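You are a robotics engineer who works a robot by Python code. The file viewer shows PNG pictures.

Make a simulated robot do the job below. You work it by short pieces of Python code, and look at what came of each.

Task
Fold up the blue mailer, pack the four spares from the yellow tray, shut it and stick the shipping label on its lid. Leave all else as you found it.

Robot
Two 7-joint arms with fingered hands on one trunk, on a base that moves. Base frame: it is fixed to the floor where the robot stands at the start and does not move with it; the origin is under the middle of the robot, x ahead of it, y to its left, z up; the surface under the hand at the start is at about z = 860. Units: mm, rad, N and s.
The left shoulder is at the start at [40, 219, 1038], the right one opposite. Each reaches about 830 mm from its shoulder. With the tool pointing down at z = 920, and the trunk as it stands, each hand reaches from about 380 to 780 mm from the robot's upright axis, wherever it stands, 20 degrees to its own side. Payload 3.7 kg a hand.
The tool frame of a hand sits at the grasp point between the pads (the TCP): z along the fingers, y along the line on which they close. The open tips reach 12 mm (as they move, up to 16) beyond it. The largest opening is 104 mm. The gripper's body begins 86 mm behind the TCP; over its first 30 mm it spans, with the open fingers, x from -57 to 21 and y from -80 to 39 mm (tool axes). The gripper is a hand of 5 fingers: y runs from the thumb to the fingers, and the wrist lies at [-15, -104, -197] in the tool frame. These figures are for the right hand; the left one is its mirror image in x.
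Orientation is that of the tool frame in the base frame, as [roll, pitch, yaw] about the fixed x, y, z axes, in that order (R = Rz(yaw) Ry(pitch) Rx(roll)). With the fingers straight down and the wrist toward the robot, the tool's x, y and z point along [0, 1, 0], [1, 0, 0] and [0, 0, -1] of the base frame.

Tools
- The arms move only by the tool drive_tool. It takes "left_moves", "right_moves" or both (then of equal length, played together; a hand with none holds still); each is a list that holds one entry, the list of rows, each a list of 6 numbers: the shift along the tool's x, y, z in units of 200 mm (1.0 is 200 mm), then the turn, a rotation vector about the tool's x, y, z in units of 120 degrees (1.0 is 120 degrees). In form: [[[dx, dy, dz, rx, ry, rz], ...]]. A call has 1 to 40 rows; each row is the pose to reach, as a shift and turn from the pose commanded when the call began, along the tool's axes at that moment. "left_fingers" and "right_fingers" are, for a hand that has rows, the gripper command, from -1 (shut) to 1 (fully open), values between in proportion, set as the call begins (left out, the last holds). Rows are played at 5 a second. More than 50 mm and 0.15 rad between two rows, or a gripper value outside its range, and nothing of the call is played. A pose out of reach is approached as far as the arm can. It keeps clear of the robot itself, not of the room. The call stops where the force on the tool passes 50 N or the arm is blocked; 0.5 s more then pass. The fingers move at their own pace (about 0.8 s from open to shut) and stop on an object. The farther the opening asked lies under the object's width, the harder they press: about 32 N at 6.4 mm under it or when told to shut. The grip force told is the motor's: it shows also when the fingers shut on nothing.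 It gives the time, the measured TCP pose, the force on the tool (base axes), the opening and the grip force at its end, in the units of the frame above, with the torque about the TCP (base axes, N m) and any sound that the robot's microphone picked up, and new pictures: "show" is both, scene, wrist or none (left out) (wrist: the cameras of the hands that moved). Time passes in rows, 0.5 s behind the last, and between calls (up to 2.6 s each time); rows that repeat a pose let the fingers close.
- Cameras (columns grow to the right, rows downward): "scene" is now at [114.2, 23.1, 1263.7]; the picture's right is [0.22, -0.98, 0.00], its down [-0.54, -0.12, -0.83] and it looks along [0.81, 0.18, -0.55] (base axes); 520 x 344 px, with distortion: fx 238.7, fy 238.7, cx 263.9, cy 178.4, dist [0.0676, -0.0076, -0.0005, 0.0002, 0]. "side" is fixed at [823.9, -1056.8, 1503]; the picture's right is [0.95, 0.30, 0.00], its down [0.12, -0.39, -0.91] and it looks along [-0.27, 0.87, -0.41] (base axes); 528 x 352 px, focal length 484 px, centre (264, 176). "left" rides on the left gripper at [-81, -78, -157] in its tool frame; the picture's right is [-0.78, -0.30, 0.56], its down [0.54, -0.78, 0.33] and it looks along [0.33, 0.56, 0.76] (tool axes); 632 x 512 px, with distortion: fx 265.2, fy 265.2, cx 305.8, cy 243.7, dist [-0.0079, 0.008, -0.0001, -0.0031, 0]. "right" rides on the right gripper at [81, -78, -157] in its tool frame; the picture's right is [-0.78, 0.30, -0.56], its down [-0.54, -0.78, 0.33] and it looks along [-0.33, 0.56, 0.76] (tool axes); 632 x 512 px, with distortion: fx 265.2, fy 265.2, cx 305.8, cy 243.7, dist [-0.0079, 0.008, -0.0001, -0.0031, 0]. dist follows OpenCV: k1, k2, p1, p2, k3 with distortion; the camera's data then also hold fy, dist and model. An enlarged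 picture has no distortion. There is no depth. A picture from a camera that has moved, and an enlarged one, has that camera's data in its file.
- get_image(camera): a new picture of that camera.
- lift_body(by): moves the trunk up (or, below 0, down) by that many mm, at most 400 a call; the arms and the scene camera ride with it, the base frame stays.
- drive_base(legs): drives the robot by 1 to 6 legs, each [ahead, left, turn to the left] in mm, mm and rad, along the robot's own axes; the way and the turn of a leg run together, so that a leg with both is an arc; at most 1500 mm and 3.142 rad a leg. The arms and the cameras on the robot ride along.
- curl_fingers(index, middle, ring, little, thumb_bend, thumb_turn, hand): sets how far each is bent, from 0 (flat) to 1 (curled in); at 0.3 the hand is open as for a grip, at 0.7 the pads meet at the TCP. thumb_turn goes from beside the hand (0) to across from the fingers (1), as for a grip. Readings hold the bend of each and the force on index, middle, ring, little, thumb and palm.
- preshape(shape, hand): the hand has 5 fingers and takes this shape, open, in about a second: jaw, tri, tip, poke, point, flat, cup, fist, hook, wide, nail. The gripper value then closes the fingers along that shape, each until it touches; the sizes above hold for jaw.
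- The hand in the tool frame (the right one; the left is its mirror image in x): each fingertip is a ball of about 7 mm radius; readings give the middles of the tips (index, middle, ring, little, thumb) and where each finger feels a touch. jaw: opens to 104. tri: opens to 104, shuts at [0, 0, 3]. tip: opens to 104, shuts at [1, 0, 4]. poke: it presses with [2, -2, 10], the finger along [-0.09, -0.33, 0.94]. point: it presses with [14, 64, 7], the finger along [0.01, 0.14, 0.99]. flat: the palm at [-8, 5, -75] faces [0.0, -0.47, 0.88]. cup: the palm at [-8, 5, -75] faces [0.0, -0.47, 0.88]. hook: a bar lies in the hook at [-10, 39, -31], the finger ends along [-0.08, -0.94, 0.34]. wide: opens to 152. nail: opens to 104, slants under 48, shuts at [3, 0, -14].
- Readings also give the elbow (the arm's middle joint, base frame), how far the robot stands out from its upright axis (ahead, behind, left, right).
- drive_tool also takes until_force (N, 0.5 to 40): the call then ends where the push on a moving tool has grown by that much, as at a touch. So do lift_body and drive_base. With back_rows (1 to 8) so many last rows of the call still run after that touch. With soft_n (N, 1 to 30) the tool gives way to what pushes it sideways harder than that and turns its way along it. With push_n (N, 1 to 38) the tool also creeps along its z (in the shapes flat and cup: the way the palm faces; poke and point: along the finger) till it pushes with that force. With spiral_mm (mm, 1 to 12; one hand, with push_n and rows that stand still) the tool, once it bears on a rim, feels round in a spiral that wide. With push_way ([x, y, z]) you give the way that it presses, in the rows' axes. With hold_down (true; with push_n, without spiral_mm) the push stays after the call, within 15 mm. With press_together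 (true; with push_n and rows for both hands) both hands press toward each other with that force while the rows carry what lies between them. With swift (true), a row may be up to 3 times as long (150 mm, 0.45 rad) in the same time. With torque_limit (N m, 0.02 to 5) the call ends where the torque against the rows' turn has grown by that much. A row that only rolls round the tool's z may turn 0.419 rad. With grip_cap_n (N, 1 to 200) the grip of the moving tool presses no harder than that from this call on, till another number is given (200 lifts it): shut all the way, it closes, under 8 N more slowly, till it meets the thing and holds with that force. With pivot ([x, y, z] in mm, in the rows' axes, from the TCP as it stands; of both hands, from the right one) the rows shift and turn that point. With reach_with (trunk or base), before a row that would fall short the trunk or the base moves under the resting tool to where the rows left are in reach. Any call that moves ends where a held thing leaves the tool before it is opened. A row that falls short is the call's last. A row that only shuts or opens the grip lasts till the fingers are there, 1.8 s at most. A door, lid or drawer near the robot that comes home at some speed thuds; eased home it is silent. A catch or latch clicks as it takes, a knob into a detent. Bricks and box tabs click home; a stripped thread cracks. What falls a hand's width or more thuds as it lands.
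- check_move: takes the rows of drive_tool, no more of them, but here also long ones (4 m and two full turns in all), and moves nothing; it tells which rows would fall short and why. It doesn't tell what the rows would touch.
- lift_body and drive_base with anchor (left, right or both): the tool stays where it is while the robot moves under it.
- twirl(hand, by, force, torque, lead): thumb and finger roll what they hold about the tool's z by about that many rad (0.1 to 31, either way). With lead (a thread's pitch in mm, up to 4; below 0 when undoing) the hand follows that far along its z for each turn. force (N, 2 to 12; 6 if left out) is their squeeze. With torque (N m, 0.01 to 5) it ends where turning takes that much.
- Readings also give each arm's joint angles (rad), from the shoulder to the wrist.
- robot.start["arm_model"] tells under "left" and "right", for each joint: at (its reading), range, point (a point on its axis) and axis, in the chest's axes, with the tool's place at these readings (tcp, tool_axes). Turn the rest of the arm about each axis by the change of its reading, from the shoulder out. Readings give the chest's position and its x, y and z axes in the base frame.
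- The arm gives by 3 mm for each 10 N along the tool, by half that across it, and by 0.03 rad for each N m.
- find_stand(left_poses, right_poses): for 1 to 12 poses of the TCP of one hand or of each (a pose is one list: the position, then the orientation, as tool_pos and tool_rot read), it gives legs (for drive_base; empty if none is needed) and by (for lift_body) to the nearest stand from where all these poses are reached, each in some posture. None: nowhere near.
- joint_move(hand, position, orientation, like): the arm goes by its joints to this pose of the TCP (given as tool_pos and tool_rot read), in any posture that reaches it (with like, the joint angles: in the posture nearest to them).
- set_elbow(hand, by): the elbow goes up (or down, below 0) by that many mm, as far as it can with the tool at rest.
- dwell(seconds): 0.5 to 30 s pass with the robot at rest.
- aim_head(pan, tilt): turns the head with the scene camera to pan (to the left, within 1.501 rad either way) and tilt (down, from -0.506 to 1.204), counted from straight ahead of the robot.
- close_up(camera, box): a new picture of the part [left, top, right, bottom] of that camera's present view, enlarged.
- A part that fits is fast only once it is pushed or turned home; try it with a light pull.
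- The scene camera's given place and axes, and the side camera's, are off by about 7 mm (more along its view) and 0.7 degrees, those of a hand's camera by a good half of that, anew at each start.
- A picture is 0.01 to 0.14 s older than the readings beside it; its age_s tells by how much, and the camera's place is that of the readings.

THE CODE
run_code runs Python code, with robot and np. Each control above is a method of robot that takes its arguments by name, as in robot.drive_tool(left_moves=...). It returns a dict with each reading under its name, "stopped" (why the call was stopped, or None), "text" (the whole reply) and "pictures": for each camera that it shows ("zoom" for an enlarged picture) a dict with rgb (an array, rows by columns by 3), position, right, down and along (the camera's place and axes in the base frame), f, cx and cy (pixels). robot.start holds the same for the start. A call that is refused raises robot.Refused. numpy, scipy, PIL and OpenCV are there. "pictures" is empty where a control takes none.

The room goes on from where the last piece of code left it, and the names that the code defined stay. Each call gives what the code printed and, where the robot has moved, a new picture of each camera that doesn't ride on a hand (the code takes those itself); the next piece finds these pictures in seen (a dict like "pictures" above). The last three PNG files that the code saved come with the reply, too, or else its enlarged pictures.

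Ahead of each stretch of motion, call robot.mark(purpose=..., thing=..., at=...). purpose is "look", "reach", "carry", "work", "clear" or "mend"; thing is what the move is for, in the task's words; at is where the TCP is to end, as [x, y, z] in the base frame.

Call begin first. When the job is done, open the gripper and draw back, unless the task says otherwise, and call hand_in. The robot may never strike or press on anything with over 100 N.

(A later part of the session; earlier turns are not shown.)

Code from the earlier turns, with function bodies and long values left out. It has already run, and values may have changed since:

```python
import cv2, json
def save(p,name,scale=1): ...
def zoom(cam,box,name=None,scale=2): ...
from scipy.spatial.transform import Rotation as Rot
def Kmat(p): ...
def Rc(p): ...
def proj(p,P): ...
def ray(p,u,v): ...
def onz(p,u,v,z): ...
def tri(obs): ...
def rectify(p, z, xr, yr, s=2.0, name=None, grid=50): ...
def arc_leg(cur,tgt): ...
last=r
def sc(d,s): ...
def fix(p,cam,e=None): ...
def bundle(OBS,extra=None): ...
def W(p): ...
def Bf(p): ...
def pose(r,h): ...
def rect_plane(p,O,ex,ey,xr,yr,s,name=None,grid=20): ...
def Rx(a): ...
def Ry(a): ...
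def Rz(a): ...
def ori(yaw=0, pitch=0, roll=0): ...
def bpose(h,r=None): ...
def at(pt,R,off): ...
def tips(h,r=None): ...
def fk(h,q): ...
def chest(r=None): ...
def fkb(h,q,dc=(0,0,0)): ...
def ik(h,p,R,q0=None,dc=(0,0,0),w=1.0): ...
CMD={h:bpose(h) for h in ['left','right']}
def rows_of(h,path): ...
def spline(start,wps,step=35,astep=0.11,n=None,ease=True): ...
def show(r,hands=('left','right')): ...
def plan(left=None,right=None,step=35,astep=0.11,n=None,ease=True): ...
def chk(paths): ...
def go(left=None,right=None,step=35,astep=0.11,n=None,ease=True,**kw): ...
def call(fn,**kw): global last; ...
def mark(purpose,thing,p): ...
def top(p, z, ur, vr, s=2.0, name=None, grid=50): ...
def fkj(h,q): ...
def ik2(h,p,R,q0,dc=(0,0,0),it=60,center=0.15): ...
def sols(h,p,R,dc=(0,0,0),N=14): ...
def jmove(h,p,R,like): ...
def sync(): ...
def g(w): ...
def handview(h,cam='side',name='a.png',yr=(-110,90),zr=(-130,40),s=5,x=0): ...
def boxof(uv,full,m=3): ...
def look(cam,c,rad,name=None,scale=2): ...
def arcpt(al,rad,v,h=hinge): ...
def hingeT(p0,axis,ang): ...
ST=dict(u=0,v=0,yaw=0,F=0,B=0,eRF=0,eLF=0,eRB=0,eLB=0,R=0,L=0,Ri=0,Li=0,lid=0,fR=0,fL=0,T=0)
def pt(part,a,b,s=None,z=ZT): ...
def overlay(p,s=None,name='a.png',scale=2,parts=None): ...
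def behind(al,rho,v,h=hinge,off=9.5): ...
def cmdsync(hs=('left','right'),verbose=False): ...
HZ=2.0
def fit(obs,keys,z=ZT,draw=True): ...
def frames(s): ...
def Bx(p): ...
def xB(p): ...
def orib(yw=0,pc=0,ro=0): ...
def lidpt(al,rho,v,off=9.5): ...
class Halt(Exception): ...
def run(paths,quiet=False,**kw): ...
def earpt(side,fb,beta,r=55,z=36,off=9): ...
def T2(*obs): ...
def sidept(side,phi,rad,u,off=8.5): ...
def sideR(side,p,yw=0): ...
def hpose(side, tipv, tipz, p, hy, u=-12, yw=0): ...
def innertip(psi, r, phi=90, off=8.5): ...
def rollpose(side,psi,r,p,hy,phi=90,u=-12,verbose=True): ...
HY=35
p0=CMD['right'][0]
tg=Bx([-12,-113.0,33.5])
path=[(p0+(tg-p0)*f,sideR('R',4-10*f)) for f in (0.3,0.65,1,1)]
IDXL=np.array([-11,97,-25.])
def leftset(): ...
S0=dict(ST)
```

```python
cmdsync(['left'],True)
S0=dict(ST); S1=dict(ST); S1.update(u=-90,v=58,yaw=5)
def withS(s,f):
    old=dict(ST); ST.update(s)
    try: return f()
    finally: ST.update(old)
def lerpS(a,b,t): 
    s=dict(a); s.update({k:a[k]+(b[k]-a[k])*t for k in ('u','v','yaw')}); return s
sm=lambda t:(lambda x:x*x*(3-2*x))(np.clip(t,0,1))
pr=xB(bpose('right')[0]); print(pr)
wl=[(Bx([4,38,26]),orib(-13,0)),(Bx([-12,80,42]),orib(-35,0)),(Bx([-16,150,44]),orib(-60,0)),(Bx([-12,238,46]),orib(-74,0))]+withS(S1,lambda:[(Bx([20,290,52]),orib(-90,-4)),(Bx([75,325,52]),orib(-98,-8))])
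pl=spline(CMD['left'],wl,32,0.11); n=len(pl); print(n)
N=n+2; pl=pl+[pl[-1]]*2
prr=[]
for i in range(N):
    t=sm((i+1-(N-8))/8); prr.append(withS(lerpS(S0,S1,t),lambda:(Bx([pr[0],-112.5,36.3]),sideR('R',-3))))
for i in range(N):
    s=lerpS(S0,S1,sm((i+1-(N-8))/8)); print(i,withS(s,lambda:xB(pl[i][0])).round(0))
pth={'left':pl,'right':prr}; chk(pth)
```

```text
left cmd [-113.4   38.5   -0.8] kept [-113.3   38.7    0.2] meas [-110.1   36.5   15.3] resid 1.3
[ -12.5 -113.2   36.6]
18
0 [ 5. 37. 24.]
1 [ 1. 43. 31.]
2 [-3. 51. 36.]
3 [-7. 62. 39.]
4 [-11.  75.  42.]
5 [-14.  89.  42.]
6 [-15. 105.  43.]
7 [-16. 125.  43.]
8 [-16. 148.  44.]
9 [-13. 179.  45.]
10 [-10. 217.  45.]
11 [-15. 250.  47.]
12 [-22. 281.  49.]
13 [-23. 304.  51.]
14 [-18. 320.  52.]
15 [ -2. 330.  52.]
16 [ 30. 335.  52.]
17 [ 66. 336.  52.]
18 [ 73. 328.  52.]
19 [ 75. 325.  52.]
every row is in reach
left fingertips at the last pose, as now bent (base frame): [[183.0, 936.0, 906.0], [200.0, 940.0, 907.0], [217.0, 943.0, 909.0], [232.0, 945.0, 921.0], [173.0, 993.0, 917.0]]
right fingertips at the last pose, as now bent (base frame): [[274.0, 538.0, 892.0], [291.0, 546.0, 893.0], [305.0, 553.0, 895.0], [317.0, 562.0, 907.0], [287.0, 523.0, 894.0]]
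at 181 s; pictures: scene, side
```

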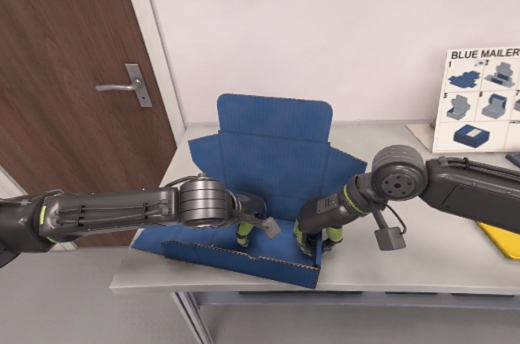

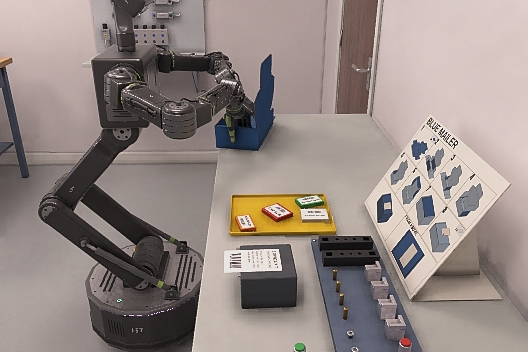

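```python
wl=[(Bx([8,38,24]),orib(-12,0)),(Bx([-12,80,42]),orib(-35,0)),(Bx([-16,150,44]),orib(-60,0)),(Bx([-12,238,46]),orib(-74,0))]+withS(S1,lambda:[(Bx([35,295,46]),orib(-90,-4)),at(Bx([98,218,44]),orib(-100,-10),IDXL)])
pl=spline(CMD['left'],wl,32,0.11); N=len(pl); print(N)
prr=[withS(lerpS(S0,S1,sm((i+1-(N-8))/8)),lambda:(Bx([pr[0],-112.5,36.3]),sideR('R',-3))) for i in range(N)]
print([withS(lerpS(S0,S1,sm((i+1-(N-8))/8)),lambda:xB(pl[i][0])).round(0).tolist() for i in range(N)])
pth={'left':pl,'right':prr}
mark('reach','left back ear of the blue mailer',pl[-1][0])
try:
    r=run(pth)
    ST.update(S1)
    r=call('curl_fingers',index=0,middle=.93,ring=.93,little=.93,thumb_bend=.85,thumb_turn=.9,hand='left'); show(r); print(r['left_fingertips'])
except Halt as e: print('halt')
a=look('scene',Bx([0,60,40]),260,'a.png',2.4)
b=look('side',Bx([0,0,60]),200,'b.png',2)
ll=fix(robot.get_image(camera='left')['pictures']['left'],'left'); save(ll,'c.png',1.5)
```

```text
19
[[8.0, 38.0, 23.0], [5.0, 43.0, 30.0], [1.0, 51.0, 35.0], [-5.0, 62.0, 39.0], [-10.0, 74.0, 41.0], [-14.0, 88.0, 42.0], [-15.0, 104.0, 43.0], [-16.0, 123.0, 43.0], [-16.0, 146.0, 44.0], [-14.0, 178.0, 45.0], [-11.0, 216.0, 46.0], [-12.0, 250.0, 46.0], [-11.0, 282.0, 46.0], [-5.0, 308.0, 46.0], [7.0, 321.0, 46.0], [27.0, 322.0, 45.0], [58.0, 322.0, 43.0], [93.0, 318.0, 40.0], [126.0, 314.0, 36.0]]
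t 185.8 stopped: None
left tcp [  7.1 383.4  39. ] F [ 0.4  0.5 -0.3] w 49.5 ff [0.1, 0.0, 0.0, 0.0, 0.0, 0.0] idx [ -1.6 353.3  29.5] thb [ 10.3 416.8  42.6]
right tcp [-91.1 -53.9  37.1] F [-1.9 -2.   5.4] w 8.9 ff [13.4, 8.9, 0.9, 0.0, 24.7, 0.1] idx [-97.4 -44.1  32.9] thb [-91.8 -62.7  36.4]
  > right_touch: [[6.3, 7.0, 4.7], [-9.9, 5.2, 0.3], [-26.4, 2.9, -2.0], -, [1.0, -3.7, 0.6]]
  > left joints allow a turn about the tool's z of: [0.175, -4.189]
  > right joints allow a turn about the tool's z of: [3.491, -2.269]
  > heard: click, click
t 187.9 stopped: None
left tcp [  7.9 381.6  38.5] F [ 0.5 -0.3  0. ] w 50.3 ff [0.0, 0.0, 0.0, 0.1, 0.1, 0.0] idx [ -8.1 298.2  33.7] thb [ -8.3 362.9  45.6]
right tcp [-91.  -53.7  36.9] F [-1.9 -0.4  5.8] w 9.0 ff [15.6, 8.8, 0.9, 0.0, 26.4, 0.1] idx [-97.2 -44.9  33.1] thb [-91.3 -61.9  36.4]
  > left_mean force: [-0.02, 0.13, -0.06]
  > right_mean force: [-1.89, -1.68, 5.51]
  > right_touch: [[5.1, 5.7, 3.3], [-10.1, 5.0, 0.8], [-27.4, 3.1, -2.3], -, [-0.7, -4.3, 1.9]]
[[-9.3, 83.8, -10.7], [8.5, -11.3, -21.2], [25.0, -11.4, -21.2], [36.0, -10.4, -24.0], [-14.8, 18.3, -10.4]]
at 188 s; pictures: scene, side, a.png, b.png, c.png
```

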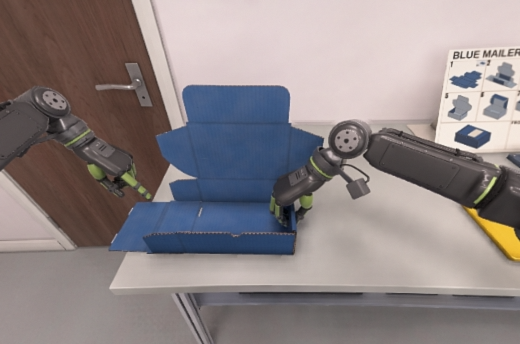

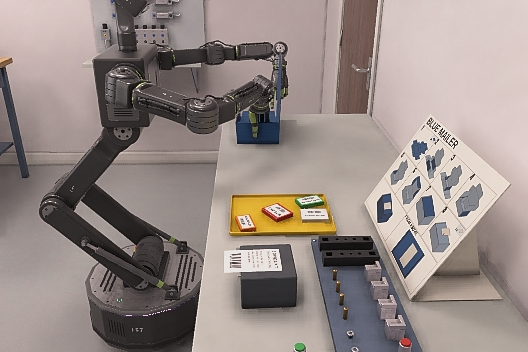

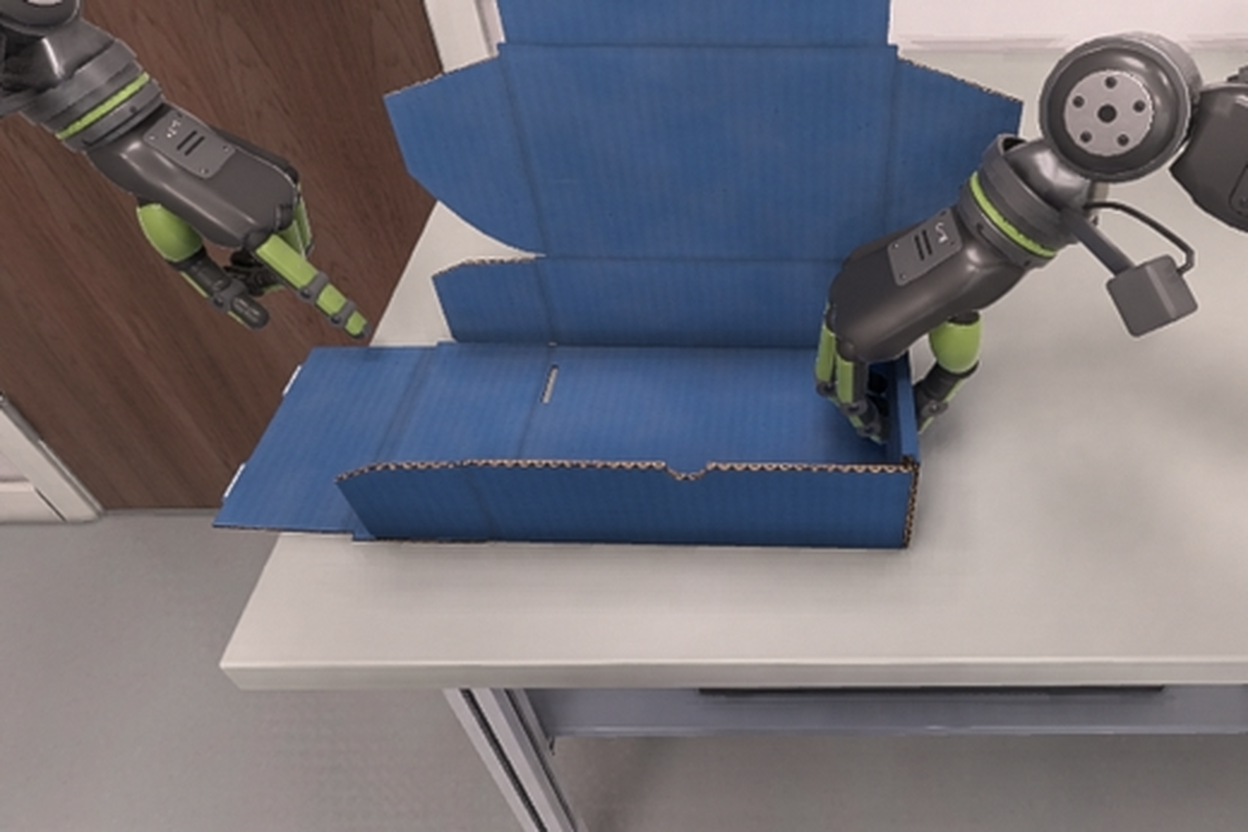

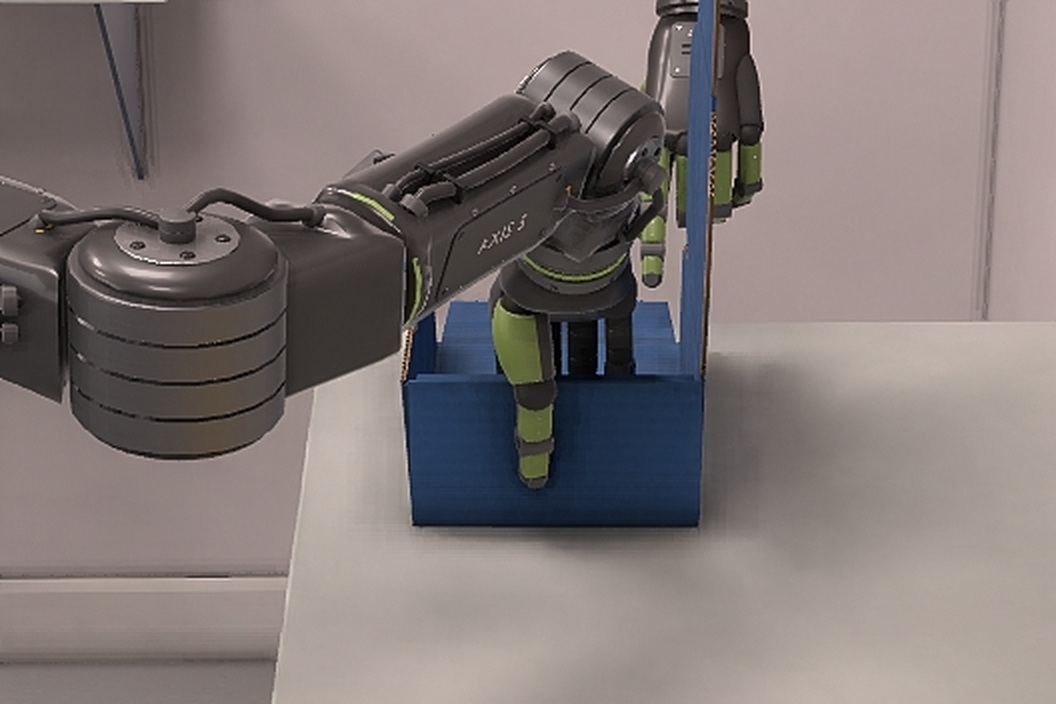

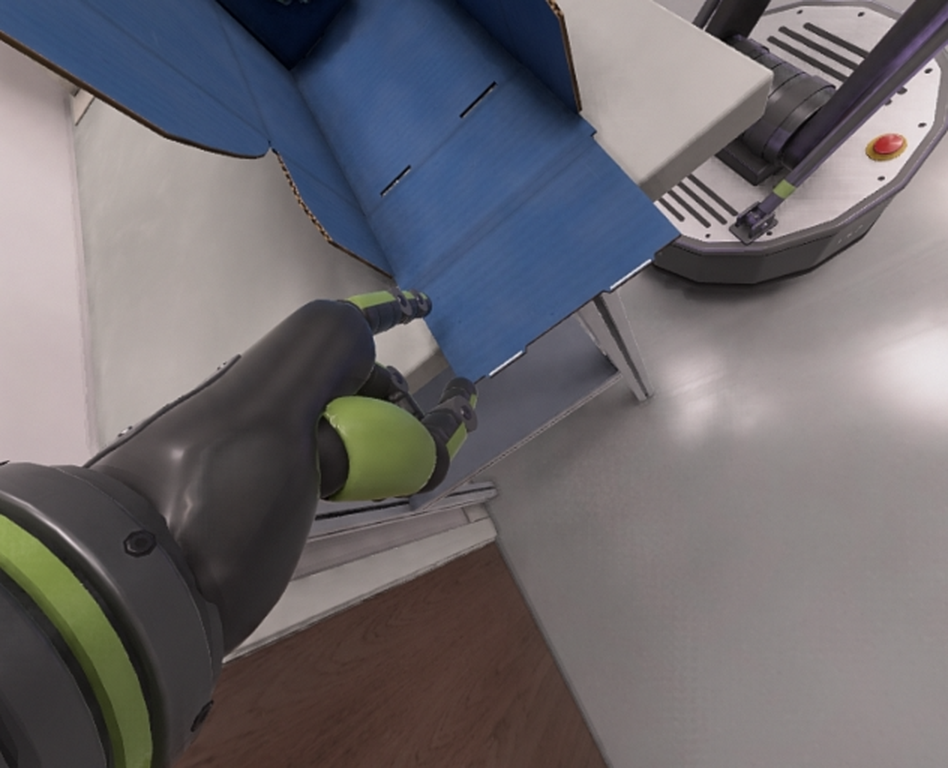

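```python
fit([(a,2.4,{'LiF':(215,526),'LiB':(311,348),'sLB':(551,384),'bRF':(904,546),'nL':(667,465),'nR':(707,466),'fL2':(385,96),'fL1':(408,168),'lidL':(499,44),'lidR':(895,45),'eLF1':(337,480),'eLB1':(433,278)}),(ll,1.5,{'LiF':(680,236),'sLF':(478,100),'sLB':(396,181),'eLB1':(333,243),'eLF0':(579,110)})],['u','v','yaw','F','B','lid','eLF','eLB','fL','L'])
overlay(a,name='a.png',scale=2.4); overlay(ll,name='c.png',scale=1.5)
print(xB(bpose('right')[0]), [xB(t).round(1) for t in tips('right')], xB(tips('left')[0]))
r=robot.check_move(left_moves=[[[0,0,0,0,0,0]]]); print(r['text'])
T=np.array(json.loads([x for x in r['text'].split('\n') if x.startswith('left fingertips')][0].split(': ')[1])); p,R=CMD['left']; print([(R.T@(Bf(t)-p)).round(1) for t in T])
```

```text
{'u': -74.8, 'v': 63.7, 'yaw': -1.3, 'F': 87.2, 'B': 87.1, 'lid': 2.3, 'eLF': -0.3, 'eLB': 1.5, 'fL': -0.4, 'L': -0.3} rms mm 0.9 max 2.9
[ -13.5 -117.8   36.9] [array([ -19.9, -109.1,   33.1]), array([  -3.4, -107.6,   35.1]), array([  12.1, -107. ,   38.8]), array([  27.6, -104.6,   49.1]), array([ -13.7, -126. ,   36.4])] [ 61.4 236.   33.7]
every row is in reach
left fingertips at the last pose, as now bent (base frame): [[243.0, 895.0, 894.0], [238.0, 988.0, 921.0], [254.0, 992.0, 921.0], [264.0, 993.0, 923.0], [222.0, 955.0, 906.0]]
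[array([-11. ,  82.6, -13.3]), array([  7.6, -12. , -24.1]), array([ 24.1, -11.8, -24.1]), array([ 34. , -10.6, -26.3]), array([-16.2,  18.1, -14.1])]
at 188 s; pictures: scene, side, a.png, c.png
```

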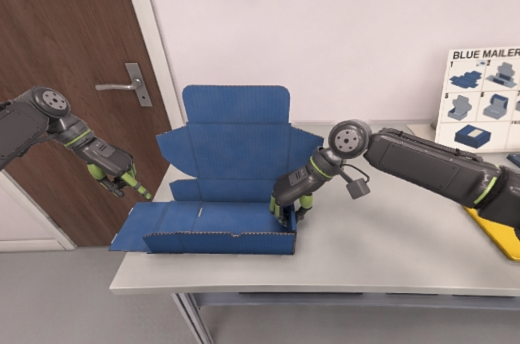

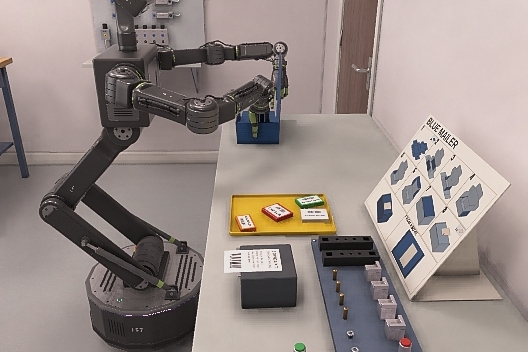

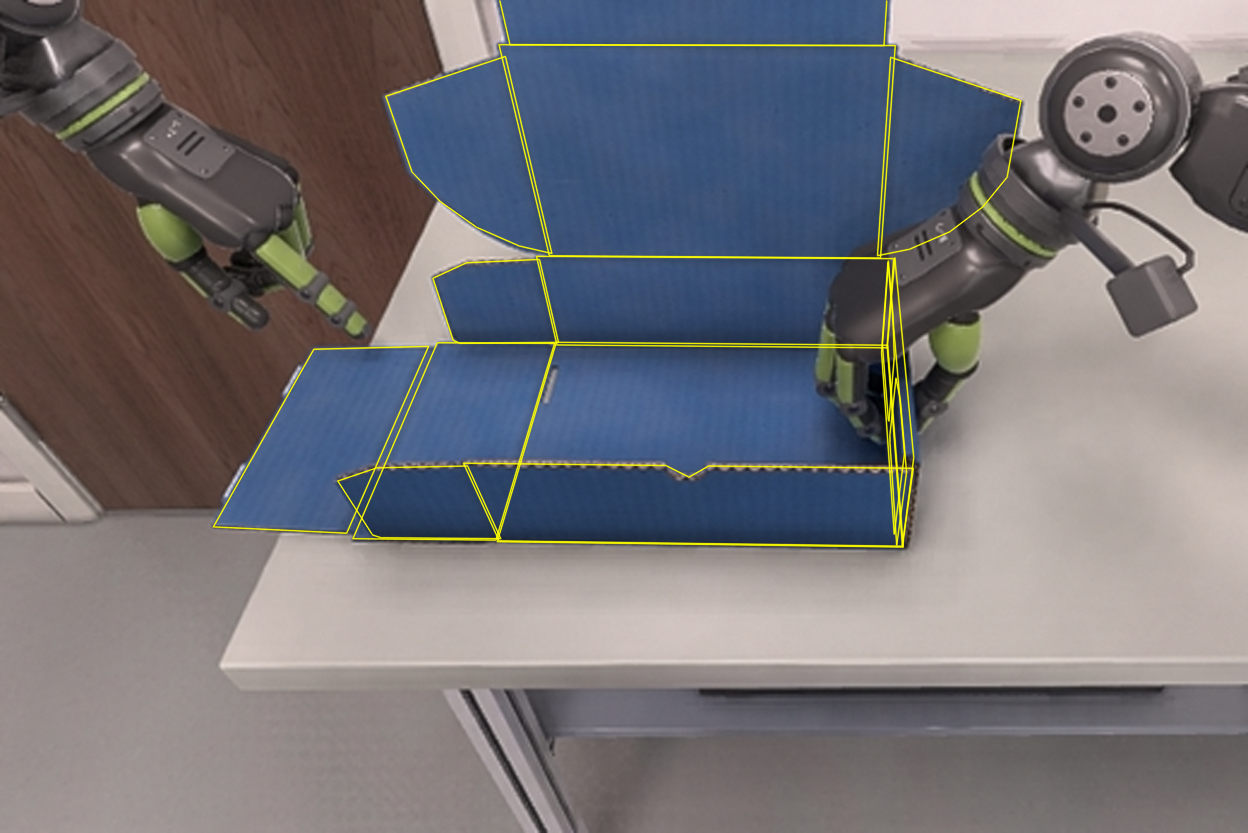

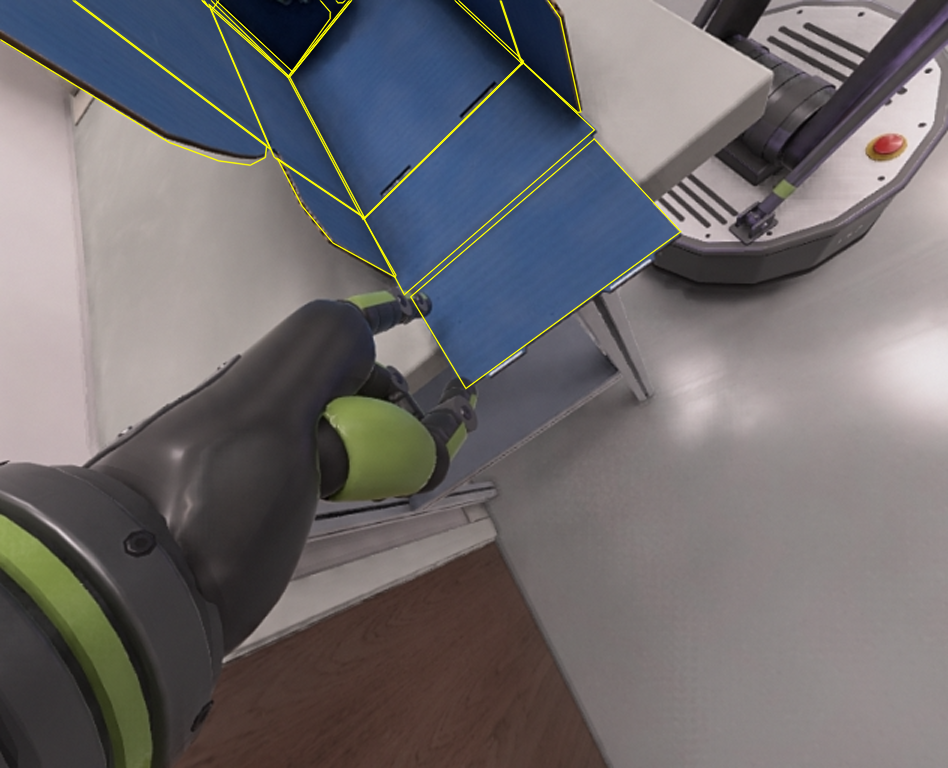

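```python
IDXL=np.array([-10,87,-14.])
p0,R0=CMD['right']
wr=[(p0+[0,0,1],R0),(p0+[0,0,35],R0),(Bx([-16,-108,104]),orib(88,0)),(Bx([-20,-75,112]),orib(58,0)),(Bx([-12,-42,88]),orib(26,0)),(Bx([0,-35,50]),orib(13,0)),(Bx([3,-35,21]),orib(12,0))]
prr=[wr[0]]*2+spline(wr[0],wr[1:],32,0.13); N=len(prr); print(N)
wl=[at(Bx([98,222,34]),orib(-102,-11),IDXL),at(earpt('L','B',-14,62,26),orib(-104,-13),IDXL)]
pl=spline(CMD['left'],wl,n=N)
pth={'left':pl,'right':prr}; chk(pth)
mark('reach','hold the blue mailer down',prr[-1][0])
try:
    r=run(pth,right_fingers=g(50))
except Halt as e: print('halt')
print(last['left_fingertips'][0],xB(tips('left')[0]))
a=look('scene',Bx([0,40,40]),220,'a.png',2.4)
b=look('side',Bx([0,0,60]),200,'b.png',2)
```

```text
17
left hand would fall short: row 5, 6, 7, 8, 9, 10, 11, 12, 13, 14, 15, 16, 17 (row 5: the arm is stretched; short by 7.0 mm and 0.017 rad; no clear posture reaches the last pose from here; it does with the base 100.0 mm ahead and 0.0 to the left; it does with the tool turned by [0.401, -0.332, -0.087] rad about the base axes; with reach_with the robot looks for a place from which the rows are in reach)
left fingertips at the last pose, as now bent (base frame): [[302.0, 850.0, 884.0], [314.0, 942.0, 915.0], [330.0, 943.0, 915.0], [340.0, 941.0, 917.0], [292.0, 913.0, 899.0]]
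right fingertips at the last pose, as now bent (base frame): [[282.0, 627.0, 877.0], [289.0, 613.0, 879.0], [296.0, 599.0, 882.0], [304.0, 586.0, 893.0], [268.0, 615.0, 879.0]]
t 190.4 stopped: None
left tcp [ 35.3 378.9  40. ] F [-0.1  0.9  0.4] w 62.3 ff [0.1, 0.0, 0.0, 0.1, 0.0, 0.0] idx [ 10.1 282.1  46.2] thb [ 17.1 358.9  49.7]
right tcp [-93.9 -44.1 103.7] F [-0.3 -0.1 -1. ] w 50.1 ff [0.1, 0.1, 0.1, 0.0, 0.1, 0.0] idx [-98.7 -11.4  99.8] thb [-95.2 -77.6 100.4]
  > left hand out of reach, approached as far as the arm can: row 5 (row 5: the arm is stretched; short by 7.0 mm and 0.017 rad)
  > left joints allow a turn about the tool's z of: [0.0, 0.0]
  > right joints allow a turn about the tool's z of: [3.665, -2.443]
  > heard: click, click
[-12.0, 96.3, -24.8] [ 79.9 220.3  46.2]
at 190 s; pictures: scene, side, a.png, b.png
```

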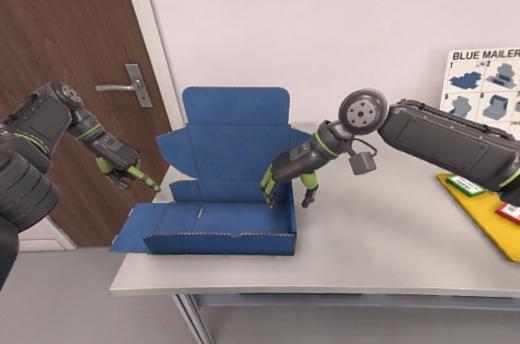

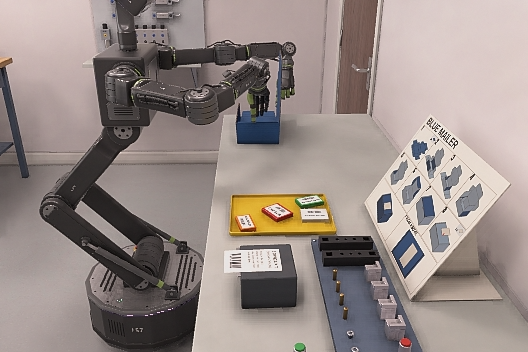

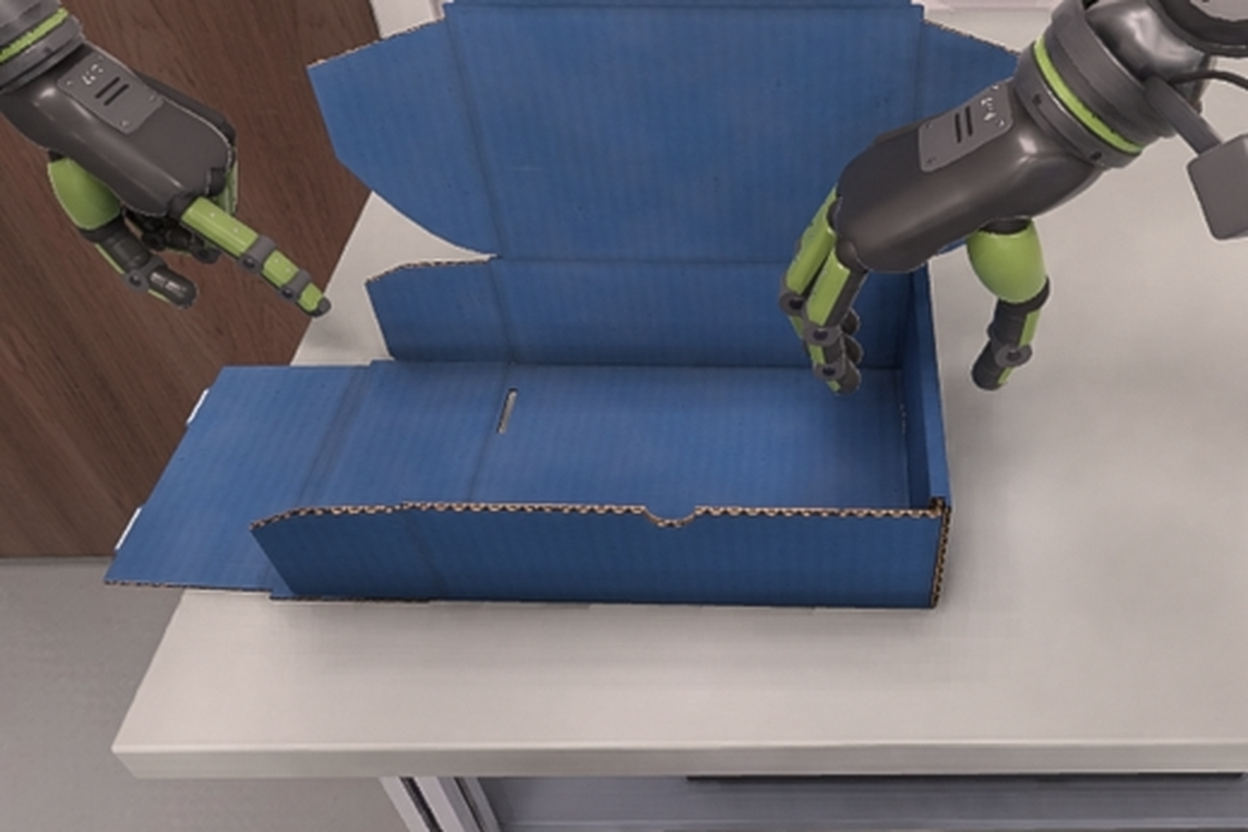

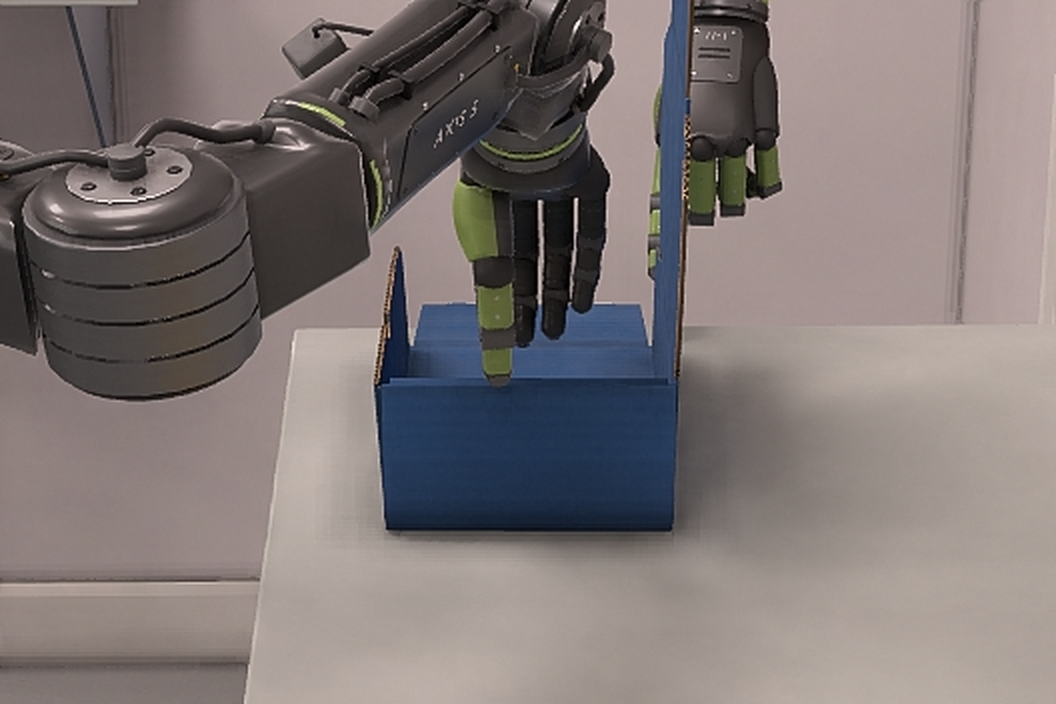

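```python
for h in ('left','right'): CMD[h]=bpose(h)
CMD['right']=(CMD['right'][0],prr[4][1]); 
print(Rot.from_matrix(prr[4][1].T@bpose('right')[1]).as_rotvec(), prr[4][0], Rot.from_matrix(pl[4][1].T@bpose('left')[1]).as_rotvec(), pl[4][0])
cmdsync(verbose=True)
IDXL=np.array([-11.5,96.5,-25.])
fit([(a,2.4,{'LiF':(105,582),'LiB':(219,367),'sLB':(508,411),'bRF':(932,607),'nL':(645,512),'nR':(694,513),'fL2':(308,67),'fL1':(338,157),'eLF1':(251,527),'eLB1':(367,283)})],['u','v','yaw','F','B','lid'])
wr=[(Bx([-20,-75,112]),orib(58,0)),(Bx([-12,-42,88]),orib(26,0)),(Bx([0,-35,50]),orib(13,0)),(Bx([3,-35,21]),orib(12,0))]
wl=[at(Bx([98,212,36]),orib(-90,-12),IDXL),at(earpt('L','B',-12,62,24),orib(-90,-14),IDXL)]
pth=plan(left=wl,right=wr,step=32,astep=.13); chk(pth); print(len(pth['left']))
```

```text
[ 0.  0. -0.] [-93.2 -44.3 103.7] [ 0. -0. -0.] [ 42.3 377.2  36.8]
left cmd [ 33.7 378.4  39.2] kept [ 35.3 378.9  40. ] meas [ 35.3 378.9  40. ] resid 0.9
right cmd [-93.1 -44.8 103.1] kept [-93.9 -44.1 103.7] meas [-93.9 -44.1 103.7] resid 0.9
{'u': -75.0, 'v': 63.9, 'yaw': -1.4, 'F': 86.5, 'B': 86.9, 'lid': 3.3} rms mm 0.83 max 2.9
every row is in reach
left fingertips at the last pose, as now bent (base frame): [[300.0, 846.0, 883.0], [288.0, 948.0, 929.0], [302.0, 956.0, 932.0], [309.0, 959.0, 926.0], [273.0, 918.0, 891.0]]
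right fingertips at the last pose, as now bent (base frame): [[300.0, 640.0, 876.0], [308.0, 625.0, 877.0], [316.0, 611.0, 880.0], [327.0, 599.0, 892.0], [247.0, 602.0, 877.0]]
13
at 190 s; pictures: scene, side
```

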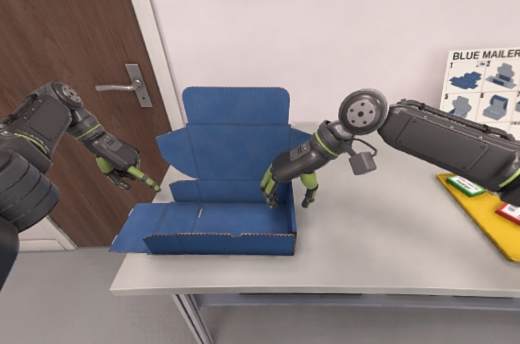

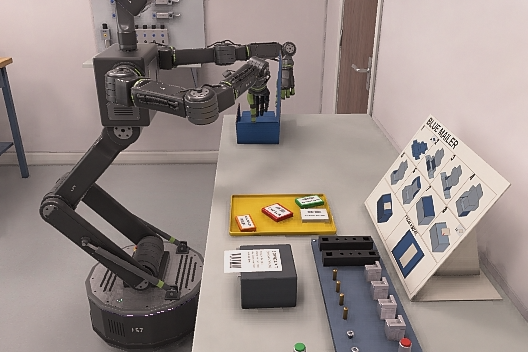

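```python
mark('reach','hold the blue mailer down',pth['right'][-1][0])
r=run(pth)
p,R=CMD['right']
mark('work','hold the blue mailer down',Bx([3,-35,16]))
r=run({'right':[(p-[0,0,4],R)]+[(p-[0,0,9],R)]*3},push_n=22,hold_down=True)
print(xB(tips('left')[0]), last['left_joint angles'])
wp=[at(earpt('L','B',b,r_,z),orib(-yw,pc),IDXL) for b,r_,z,yw,pc in [(0,60,21,90,-14),(22,59,21,90,-14),(45,58,21,88,-14),(75,56,21,80,-14),(105,54,21,70,-14),(125,53,21,62,-14),(140,52,21,57,-14)]]
pth=plan(left=wp,step=20); chk(pth)
a=look('scene',Bx([0,80,40]),170,'a.png',2)
```

```text
t 193.5 stopped: None
left tcp [ 43.5 333.3  21.9] F [ 0.1 -1.2 -0.2] w 62.3 ff [0.1, 0.0, 0.0, 0.1, 0.1, 0.0] idx [ 28.5 234.2  22.9] thb [ 27.3 311.   30.1]
right tcp [-71.9  28.7  20.5] F [-0.1 -0.3  0.8] w 50.1 ff [0.1, 0.1, 0.0, 0.0, 0.1, 0.0] idx [-41.3  41.   16.8] thb [-104.8   22.    16.9]
  > left joints allow a turn about the tool's z of: [0.175, -3.84]
  > right joints allow a turn about the tool's z of: [2.269, -2.967]
t 194.8 stopped: None
right tcp [-71.8  29.6  15.9] F [-2.9 -2.9 25.1] w 50.3 ff [8.5, 2.2, 0.0, 0.0, 13.5, 0.0] idx [-42.2  40.8  12.8] thb [-107.    22.8   12.4]
  > left_mean force: [0.02, 0.04, -0.01]
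  > right_mean force: [-0.21, -2.58, 25.34]
  > right_still pressing with: 22
  > right_touch: [[10.2, 33.0, 12.5], [-10.2, 30.5, 12.3], -, -, [2.9, -38.5, 11.6]]
  > right joints allow a turn about the tool's z of: [2.269, -3.316]
[ 97.3 172.5  24.7] [1.471, 0.578, -1.36, 0.635, 1.798, -1.581, -1.541]
every row is in reach
left fingertips at the last pose, as now bent (base frame): [[269.0, 738.0, 880.0], [204.0, 818.0, 925.0], [213.0, 830.0, 934.0], [218.0, 837.0, 929.0], [208.0, 784.0, 887.0]]
at 195 s; pictures: scene, side, a.png
```

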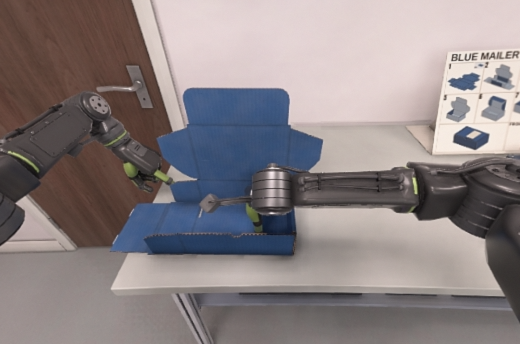

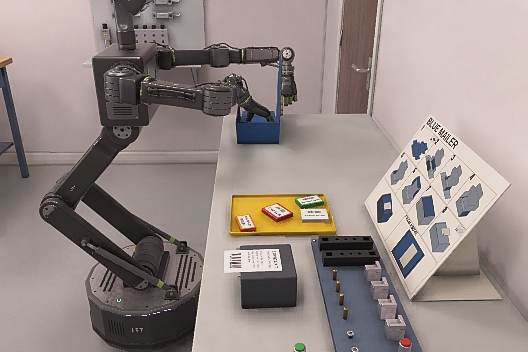

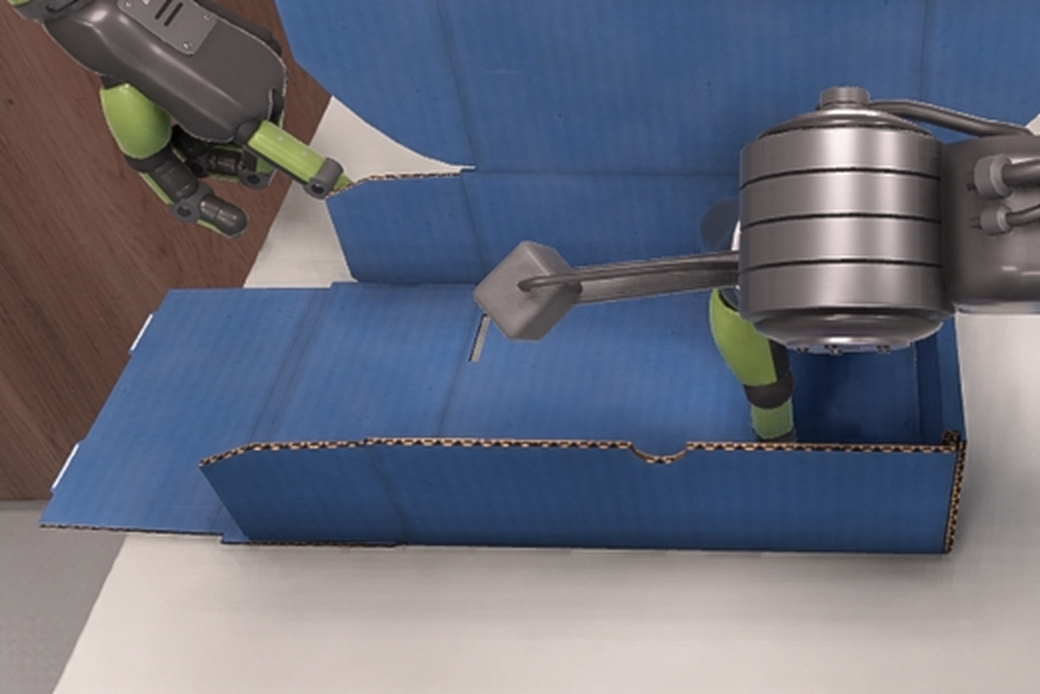

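```python
mark('work','left back ear of the blue mailer',pth['left'][-1][0])
r=run(pth); print(r['left_fingertips'][0],xB(tips('left')[0]))
a=look('scene',Bx([20,100,40]),130,'a.png',2)
ll=look('left',Bx([40,90,40]),90,'b.png',1.5)
```

```text
t 198.0 stopped: None
left tcp [-79.3 235.1  19.8] F [-3.3  1.4  1. ] w 64.6 ff [3.9, 0.1, 0.1, 0.0, 0.0, 0.1] idx [-33.9 143.5  23.1] thb [-80.8 207.6  28.1]
  > left_touch: [[-5.3, 105.8, -27.6], -, -, -, -]
  > right_still pressing with: 22
  > right_touch: [-, [-9.2, 32.0, 11.7], -, -, [3.6, -36.2, 12.2]]
  > left joints allow a turn about the tool's z of: [2.618, -3.316]
[-8.5, 98.2, -27.3] [39.1 80.6 23.1]
at 198 s; pictures: scene, side, a.png, b.png
```

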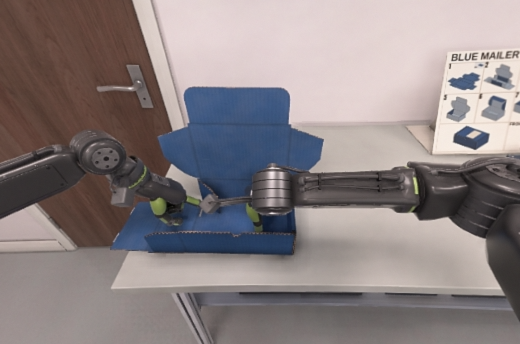

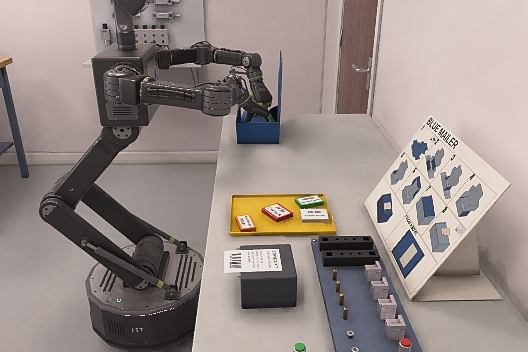

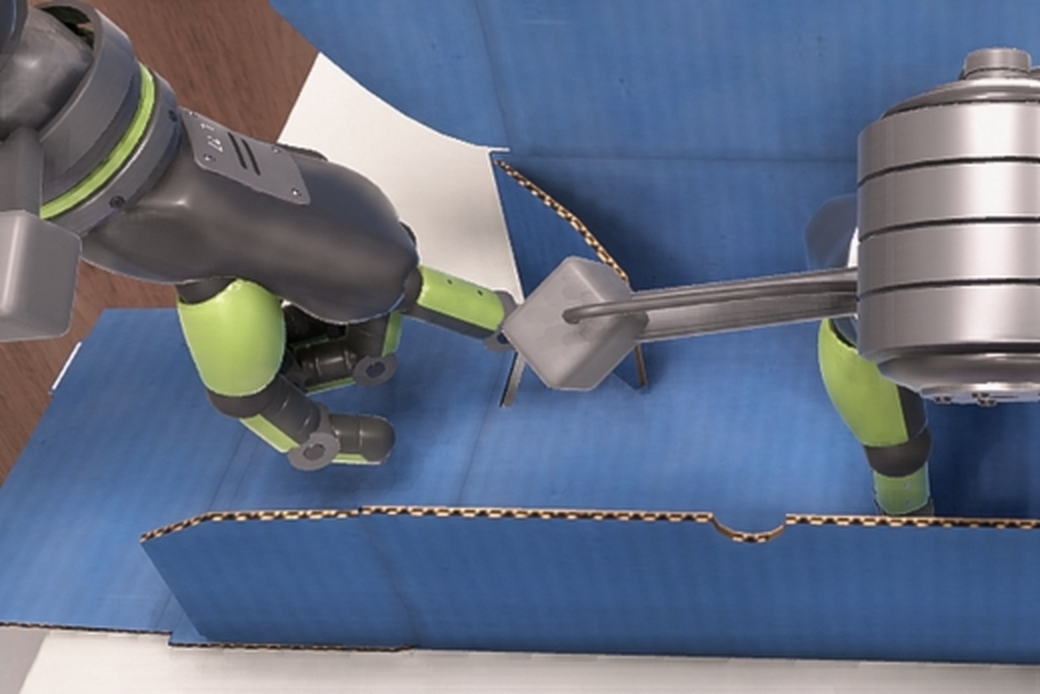

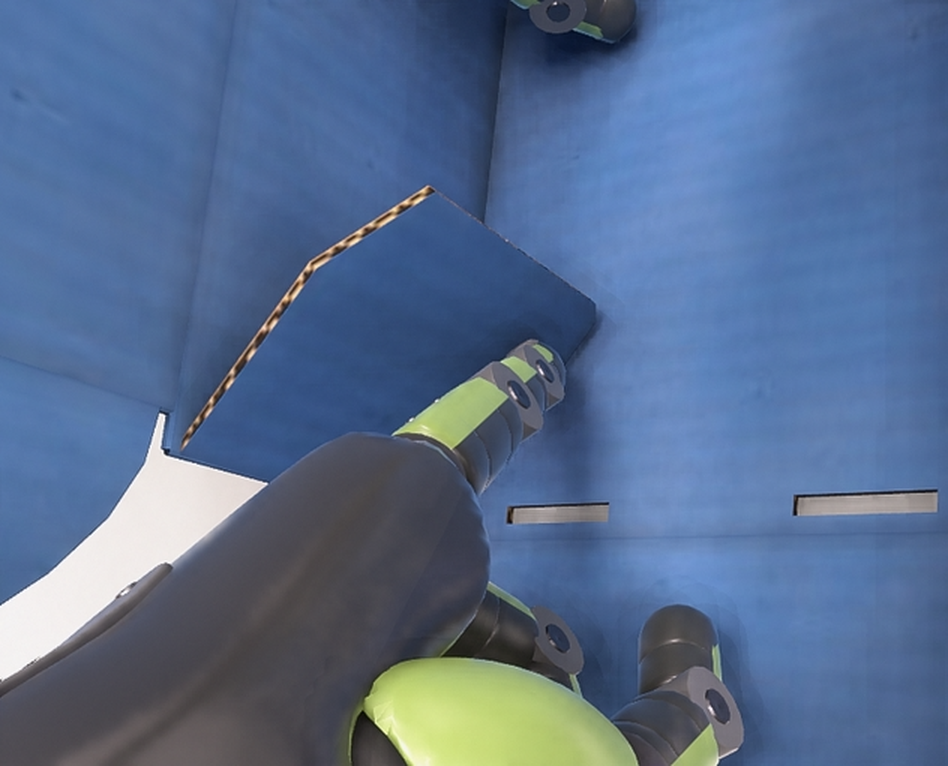

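```python
ST['eLB']=135
fit([(ll,1.5,dict(eLB1=(432,188),eLB2=(311,265),eLB0=(597,310),sLF=(866,503),bwL=(163,452))),(a,2,dict(eLB0=(644,385),bwL=(493,158),nL=(712,517),nR=(786,518),eLF1=(142,542)))],['u','v','yaw','eLB','B','F'],z=HZ)
```

```text
{'u': -75.3, 'v': 64.1, 'yaw': -1.9, 'eLB': 138.3, 'B': 87.4, 'F': 89.0} rms mm 0.72 max 2.4
at 198 s; pictures: none, as the robot has not moved
```

```python
wp=[at(Bx([22,97,22]),orib(-62,-14),IDXL),at(Bx([4,142,27]),orib(-70,-14),IDXL),at(Bx([-28,200,30]),orib(-75,-14),IDXL),at(Bx([-70,212,26]),orib(-74,-14),IDXL),at(Bx([-94,200,21]),orib(-72,-14),IDXL),at(earpt('L','F',-7,62,20),orib(-72,-14),IDXL)]
pth=plan(left=wp,step=24); chk(pth)
mark('reach','left front ear of the blue mailer',pth['left'][-1][0])
r=run(pth); print(r['left_fingertips'][0],xB(tips('left')[0]))
a=look('scene',Bx([0,100,40]),150,'a.png',2)
ll=look('left',Bx([0,110,40]),110,'b.png',1.5)
```

```text
every row is in reach
left fingertips at the last pose, as now bent (base frame): [[121.0, 789.0, 880.0], [75.0, 884.0, 924.0], [88.0, 893.0, 932.0], [94.0, 899.0, 927.0], [70.0, 850.0, 886.0]]
t 200.7 stopped: None
left tcp [-178.3  341.5   18.4] F [-0.4  0.1 -0.3] w 62.5 ff [0.0, 0.0, 0.0, 0.0, 0.0, 0.1] idx [-162.4  242.9   20. ] thb [-187.   315.3   26.6]
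  > right_still pressing with: 22
  > right_touch: [-, [-9.6, 32.1, 11.8], -, -, [4.0, -36.1, 11.2]]
  > left joints allow a turn about the tool's z of: [2.793, -2.967]
[-11.8, 95.8, -25.5] [-93.  175.8  20. ]
at 201 s; pictures: scene, side, a.png, b.png
```

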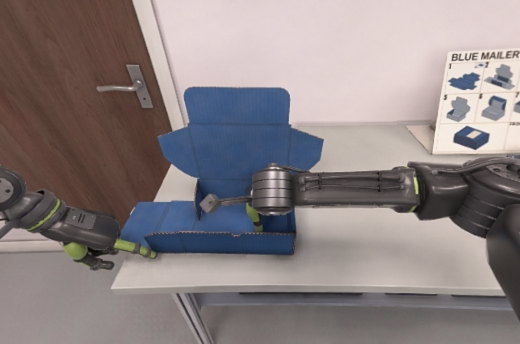

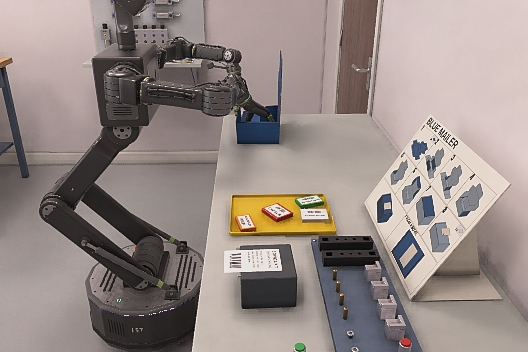

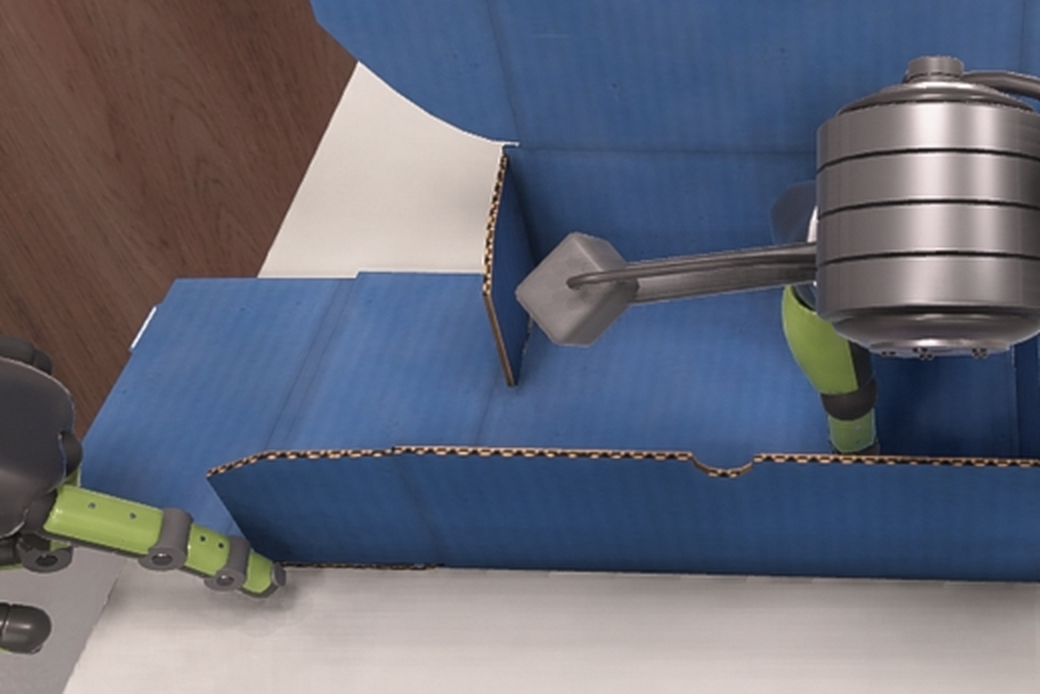

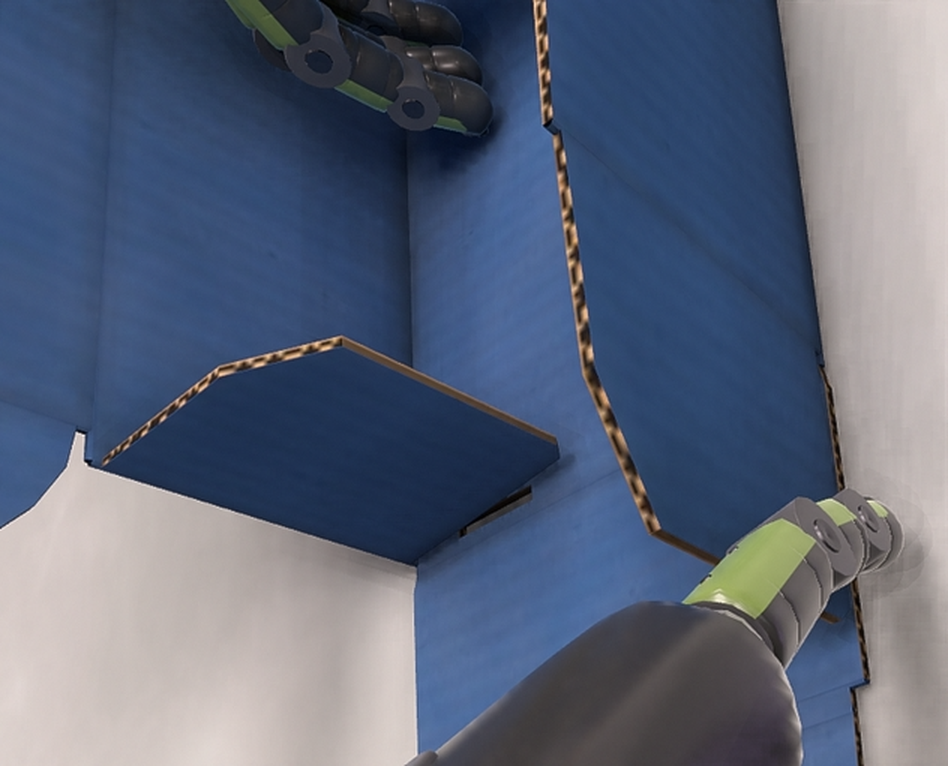

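```python
ST['eLB']=97
fit([(ll,1.5,dict(eLB1=(342,342),eLB2=(218,372),eLB0=(557,447),bLB=(416,563),bwL=(87,461),eLF1=(655,532),eLF2=(588,372),fwL=(549,127))),(a,2,dict(eLB0=(512,384),eLB1=(487,293),nL=(692,455),nR=(755,457),eLF1=(207,475),LiB=(175,280)))],['u','v','yaw','eLB','B','F','eLF'],z=HZ)
```

```text
{'u': -74.7, 'v': 63.8, 'yaw': -2.3, 'eLB': 93.9, 'B': 87.6, 'F': 88.8, 'eLF': -0.7} rms mm 0.95 max 3.4
at 201 s; pictures: none, as the robot has not moved
```

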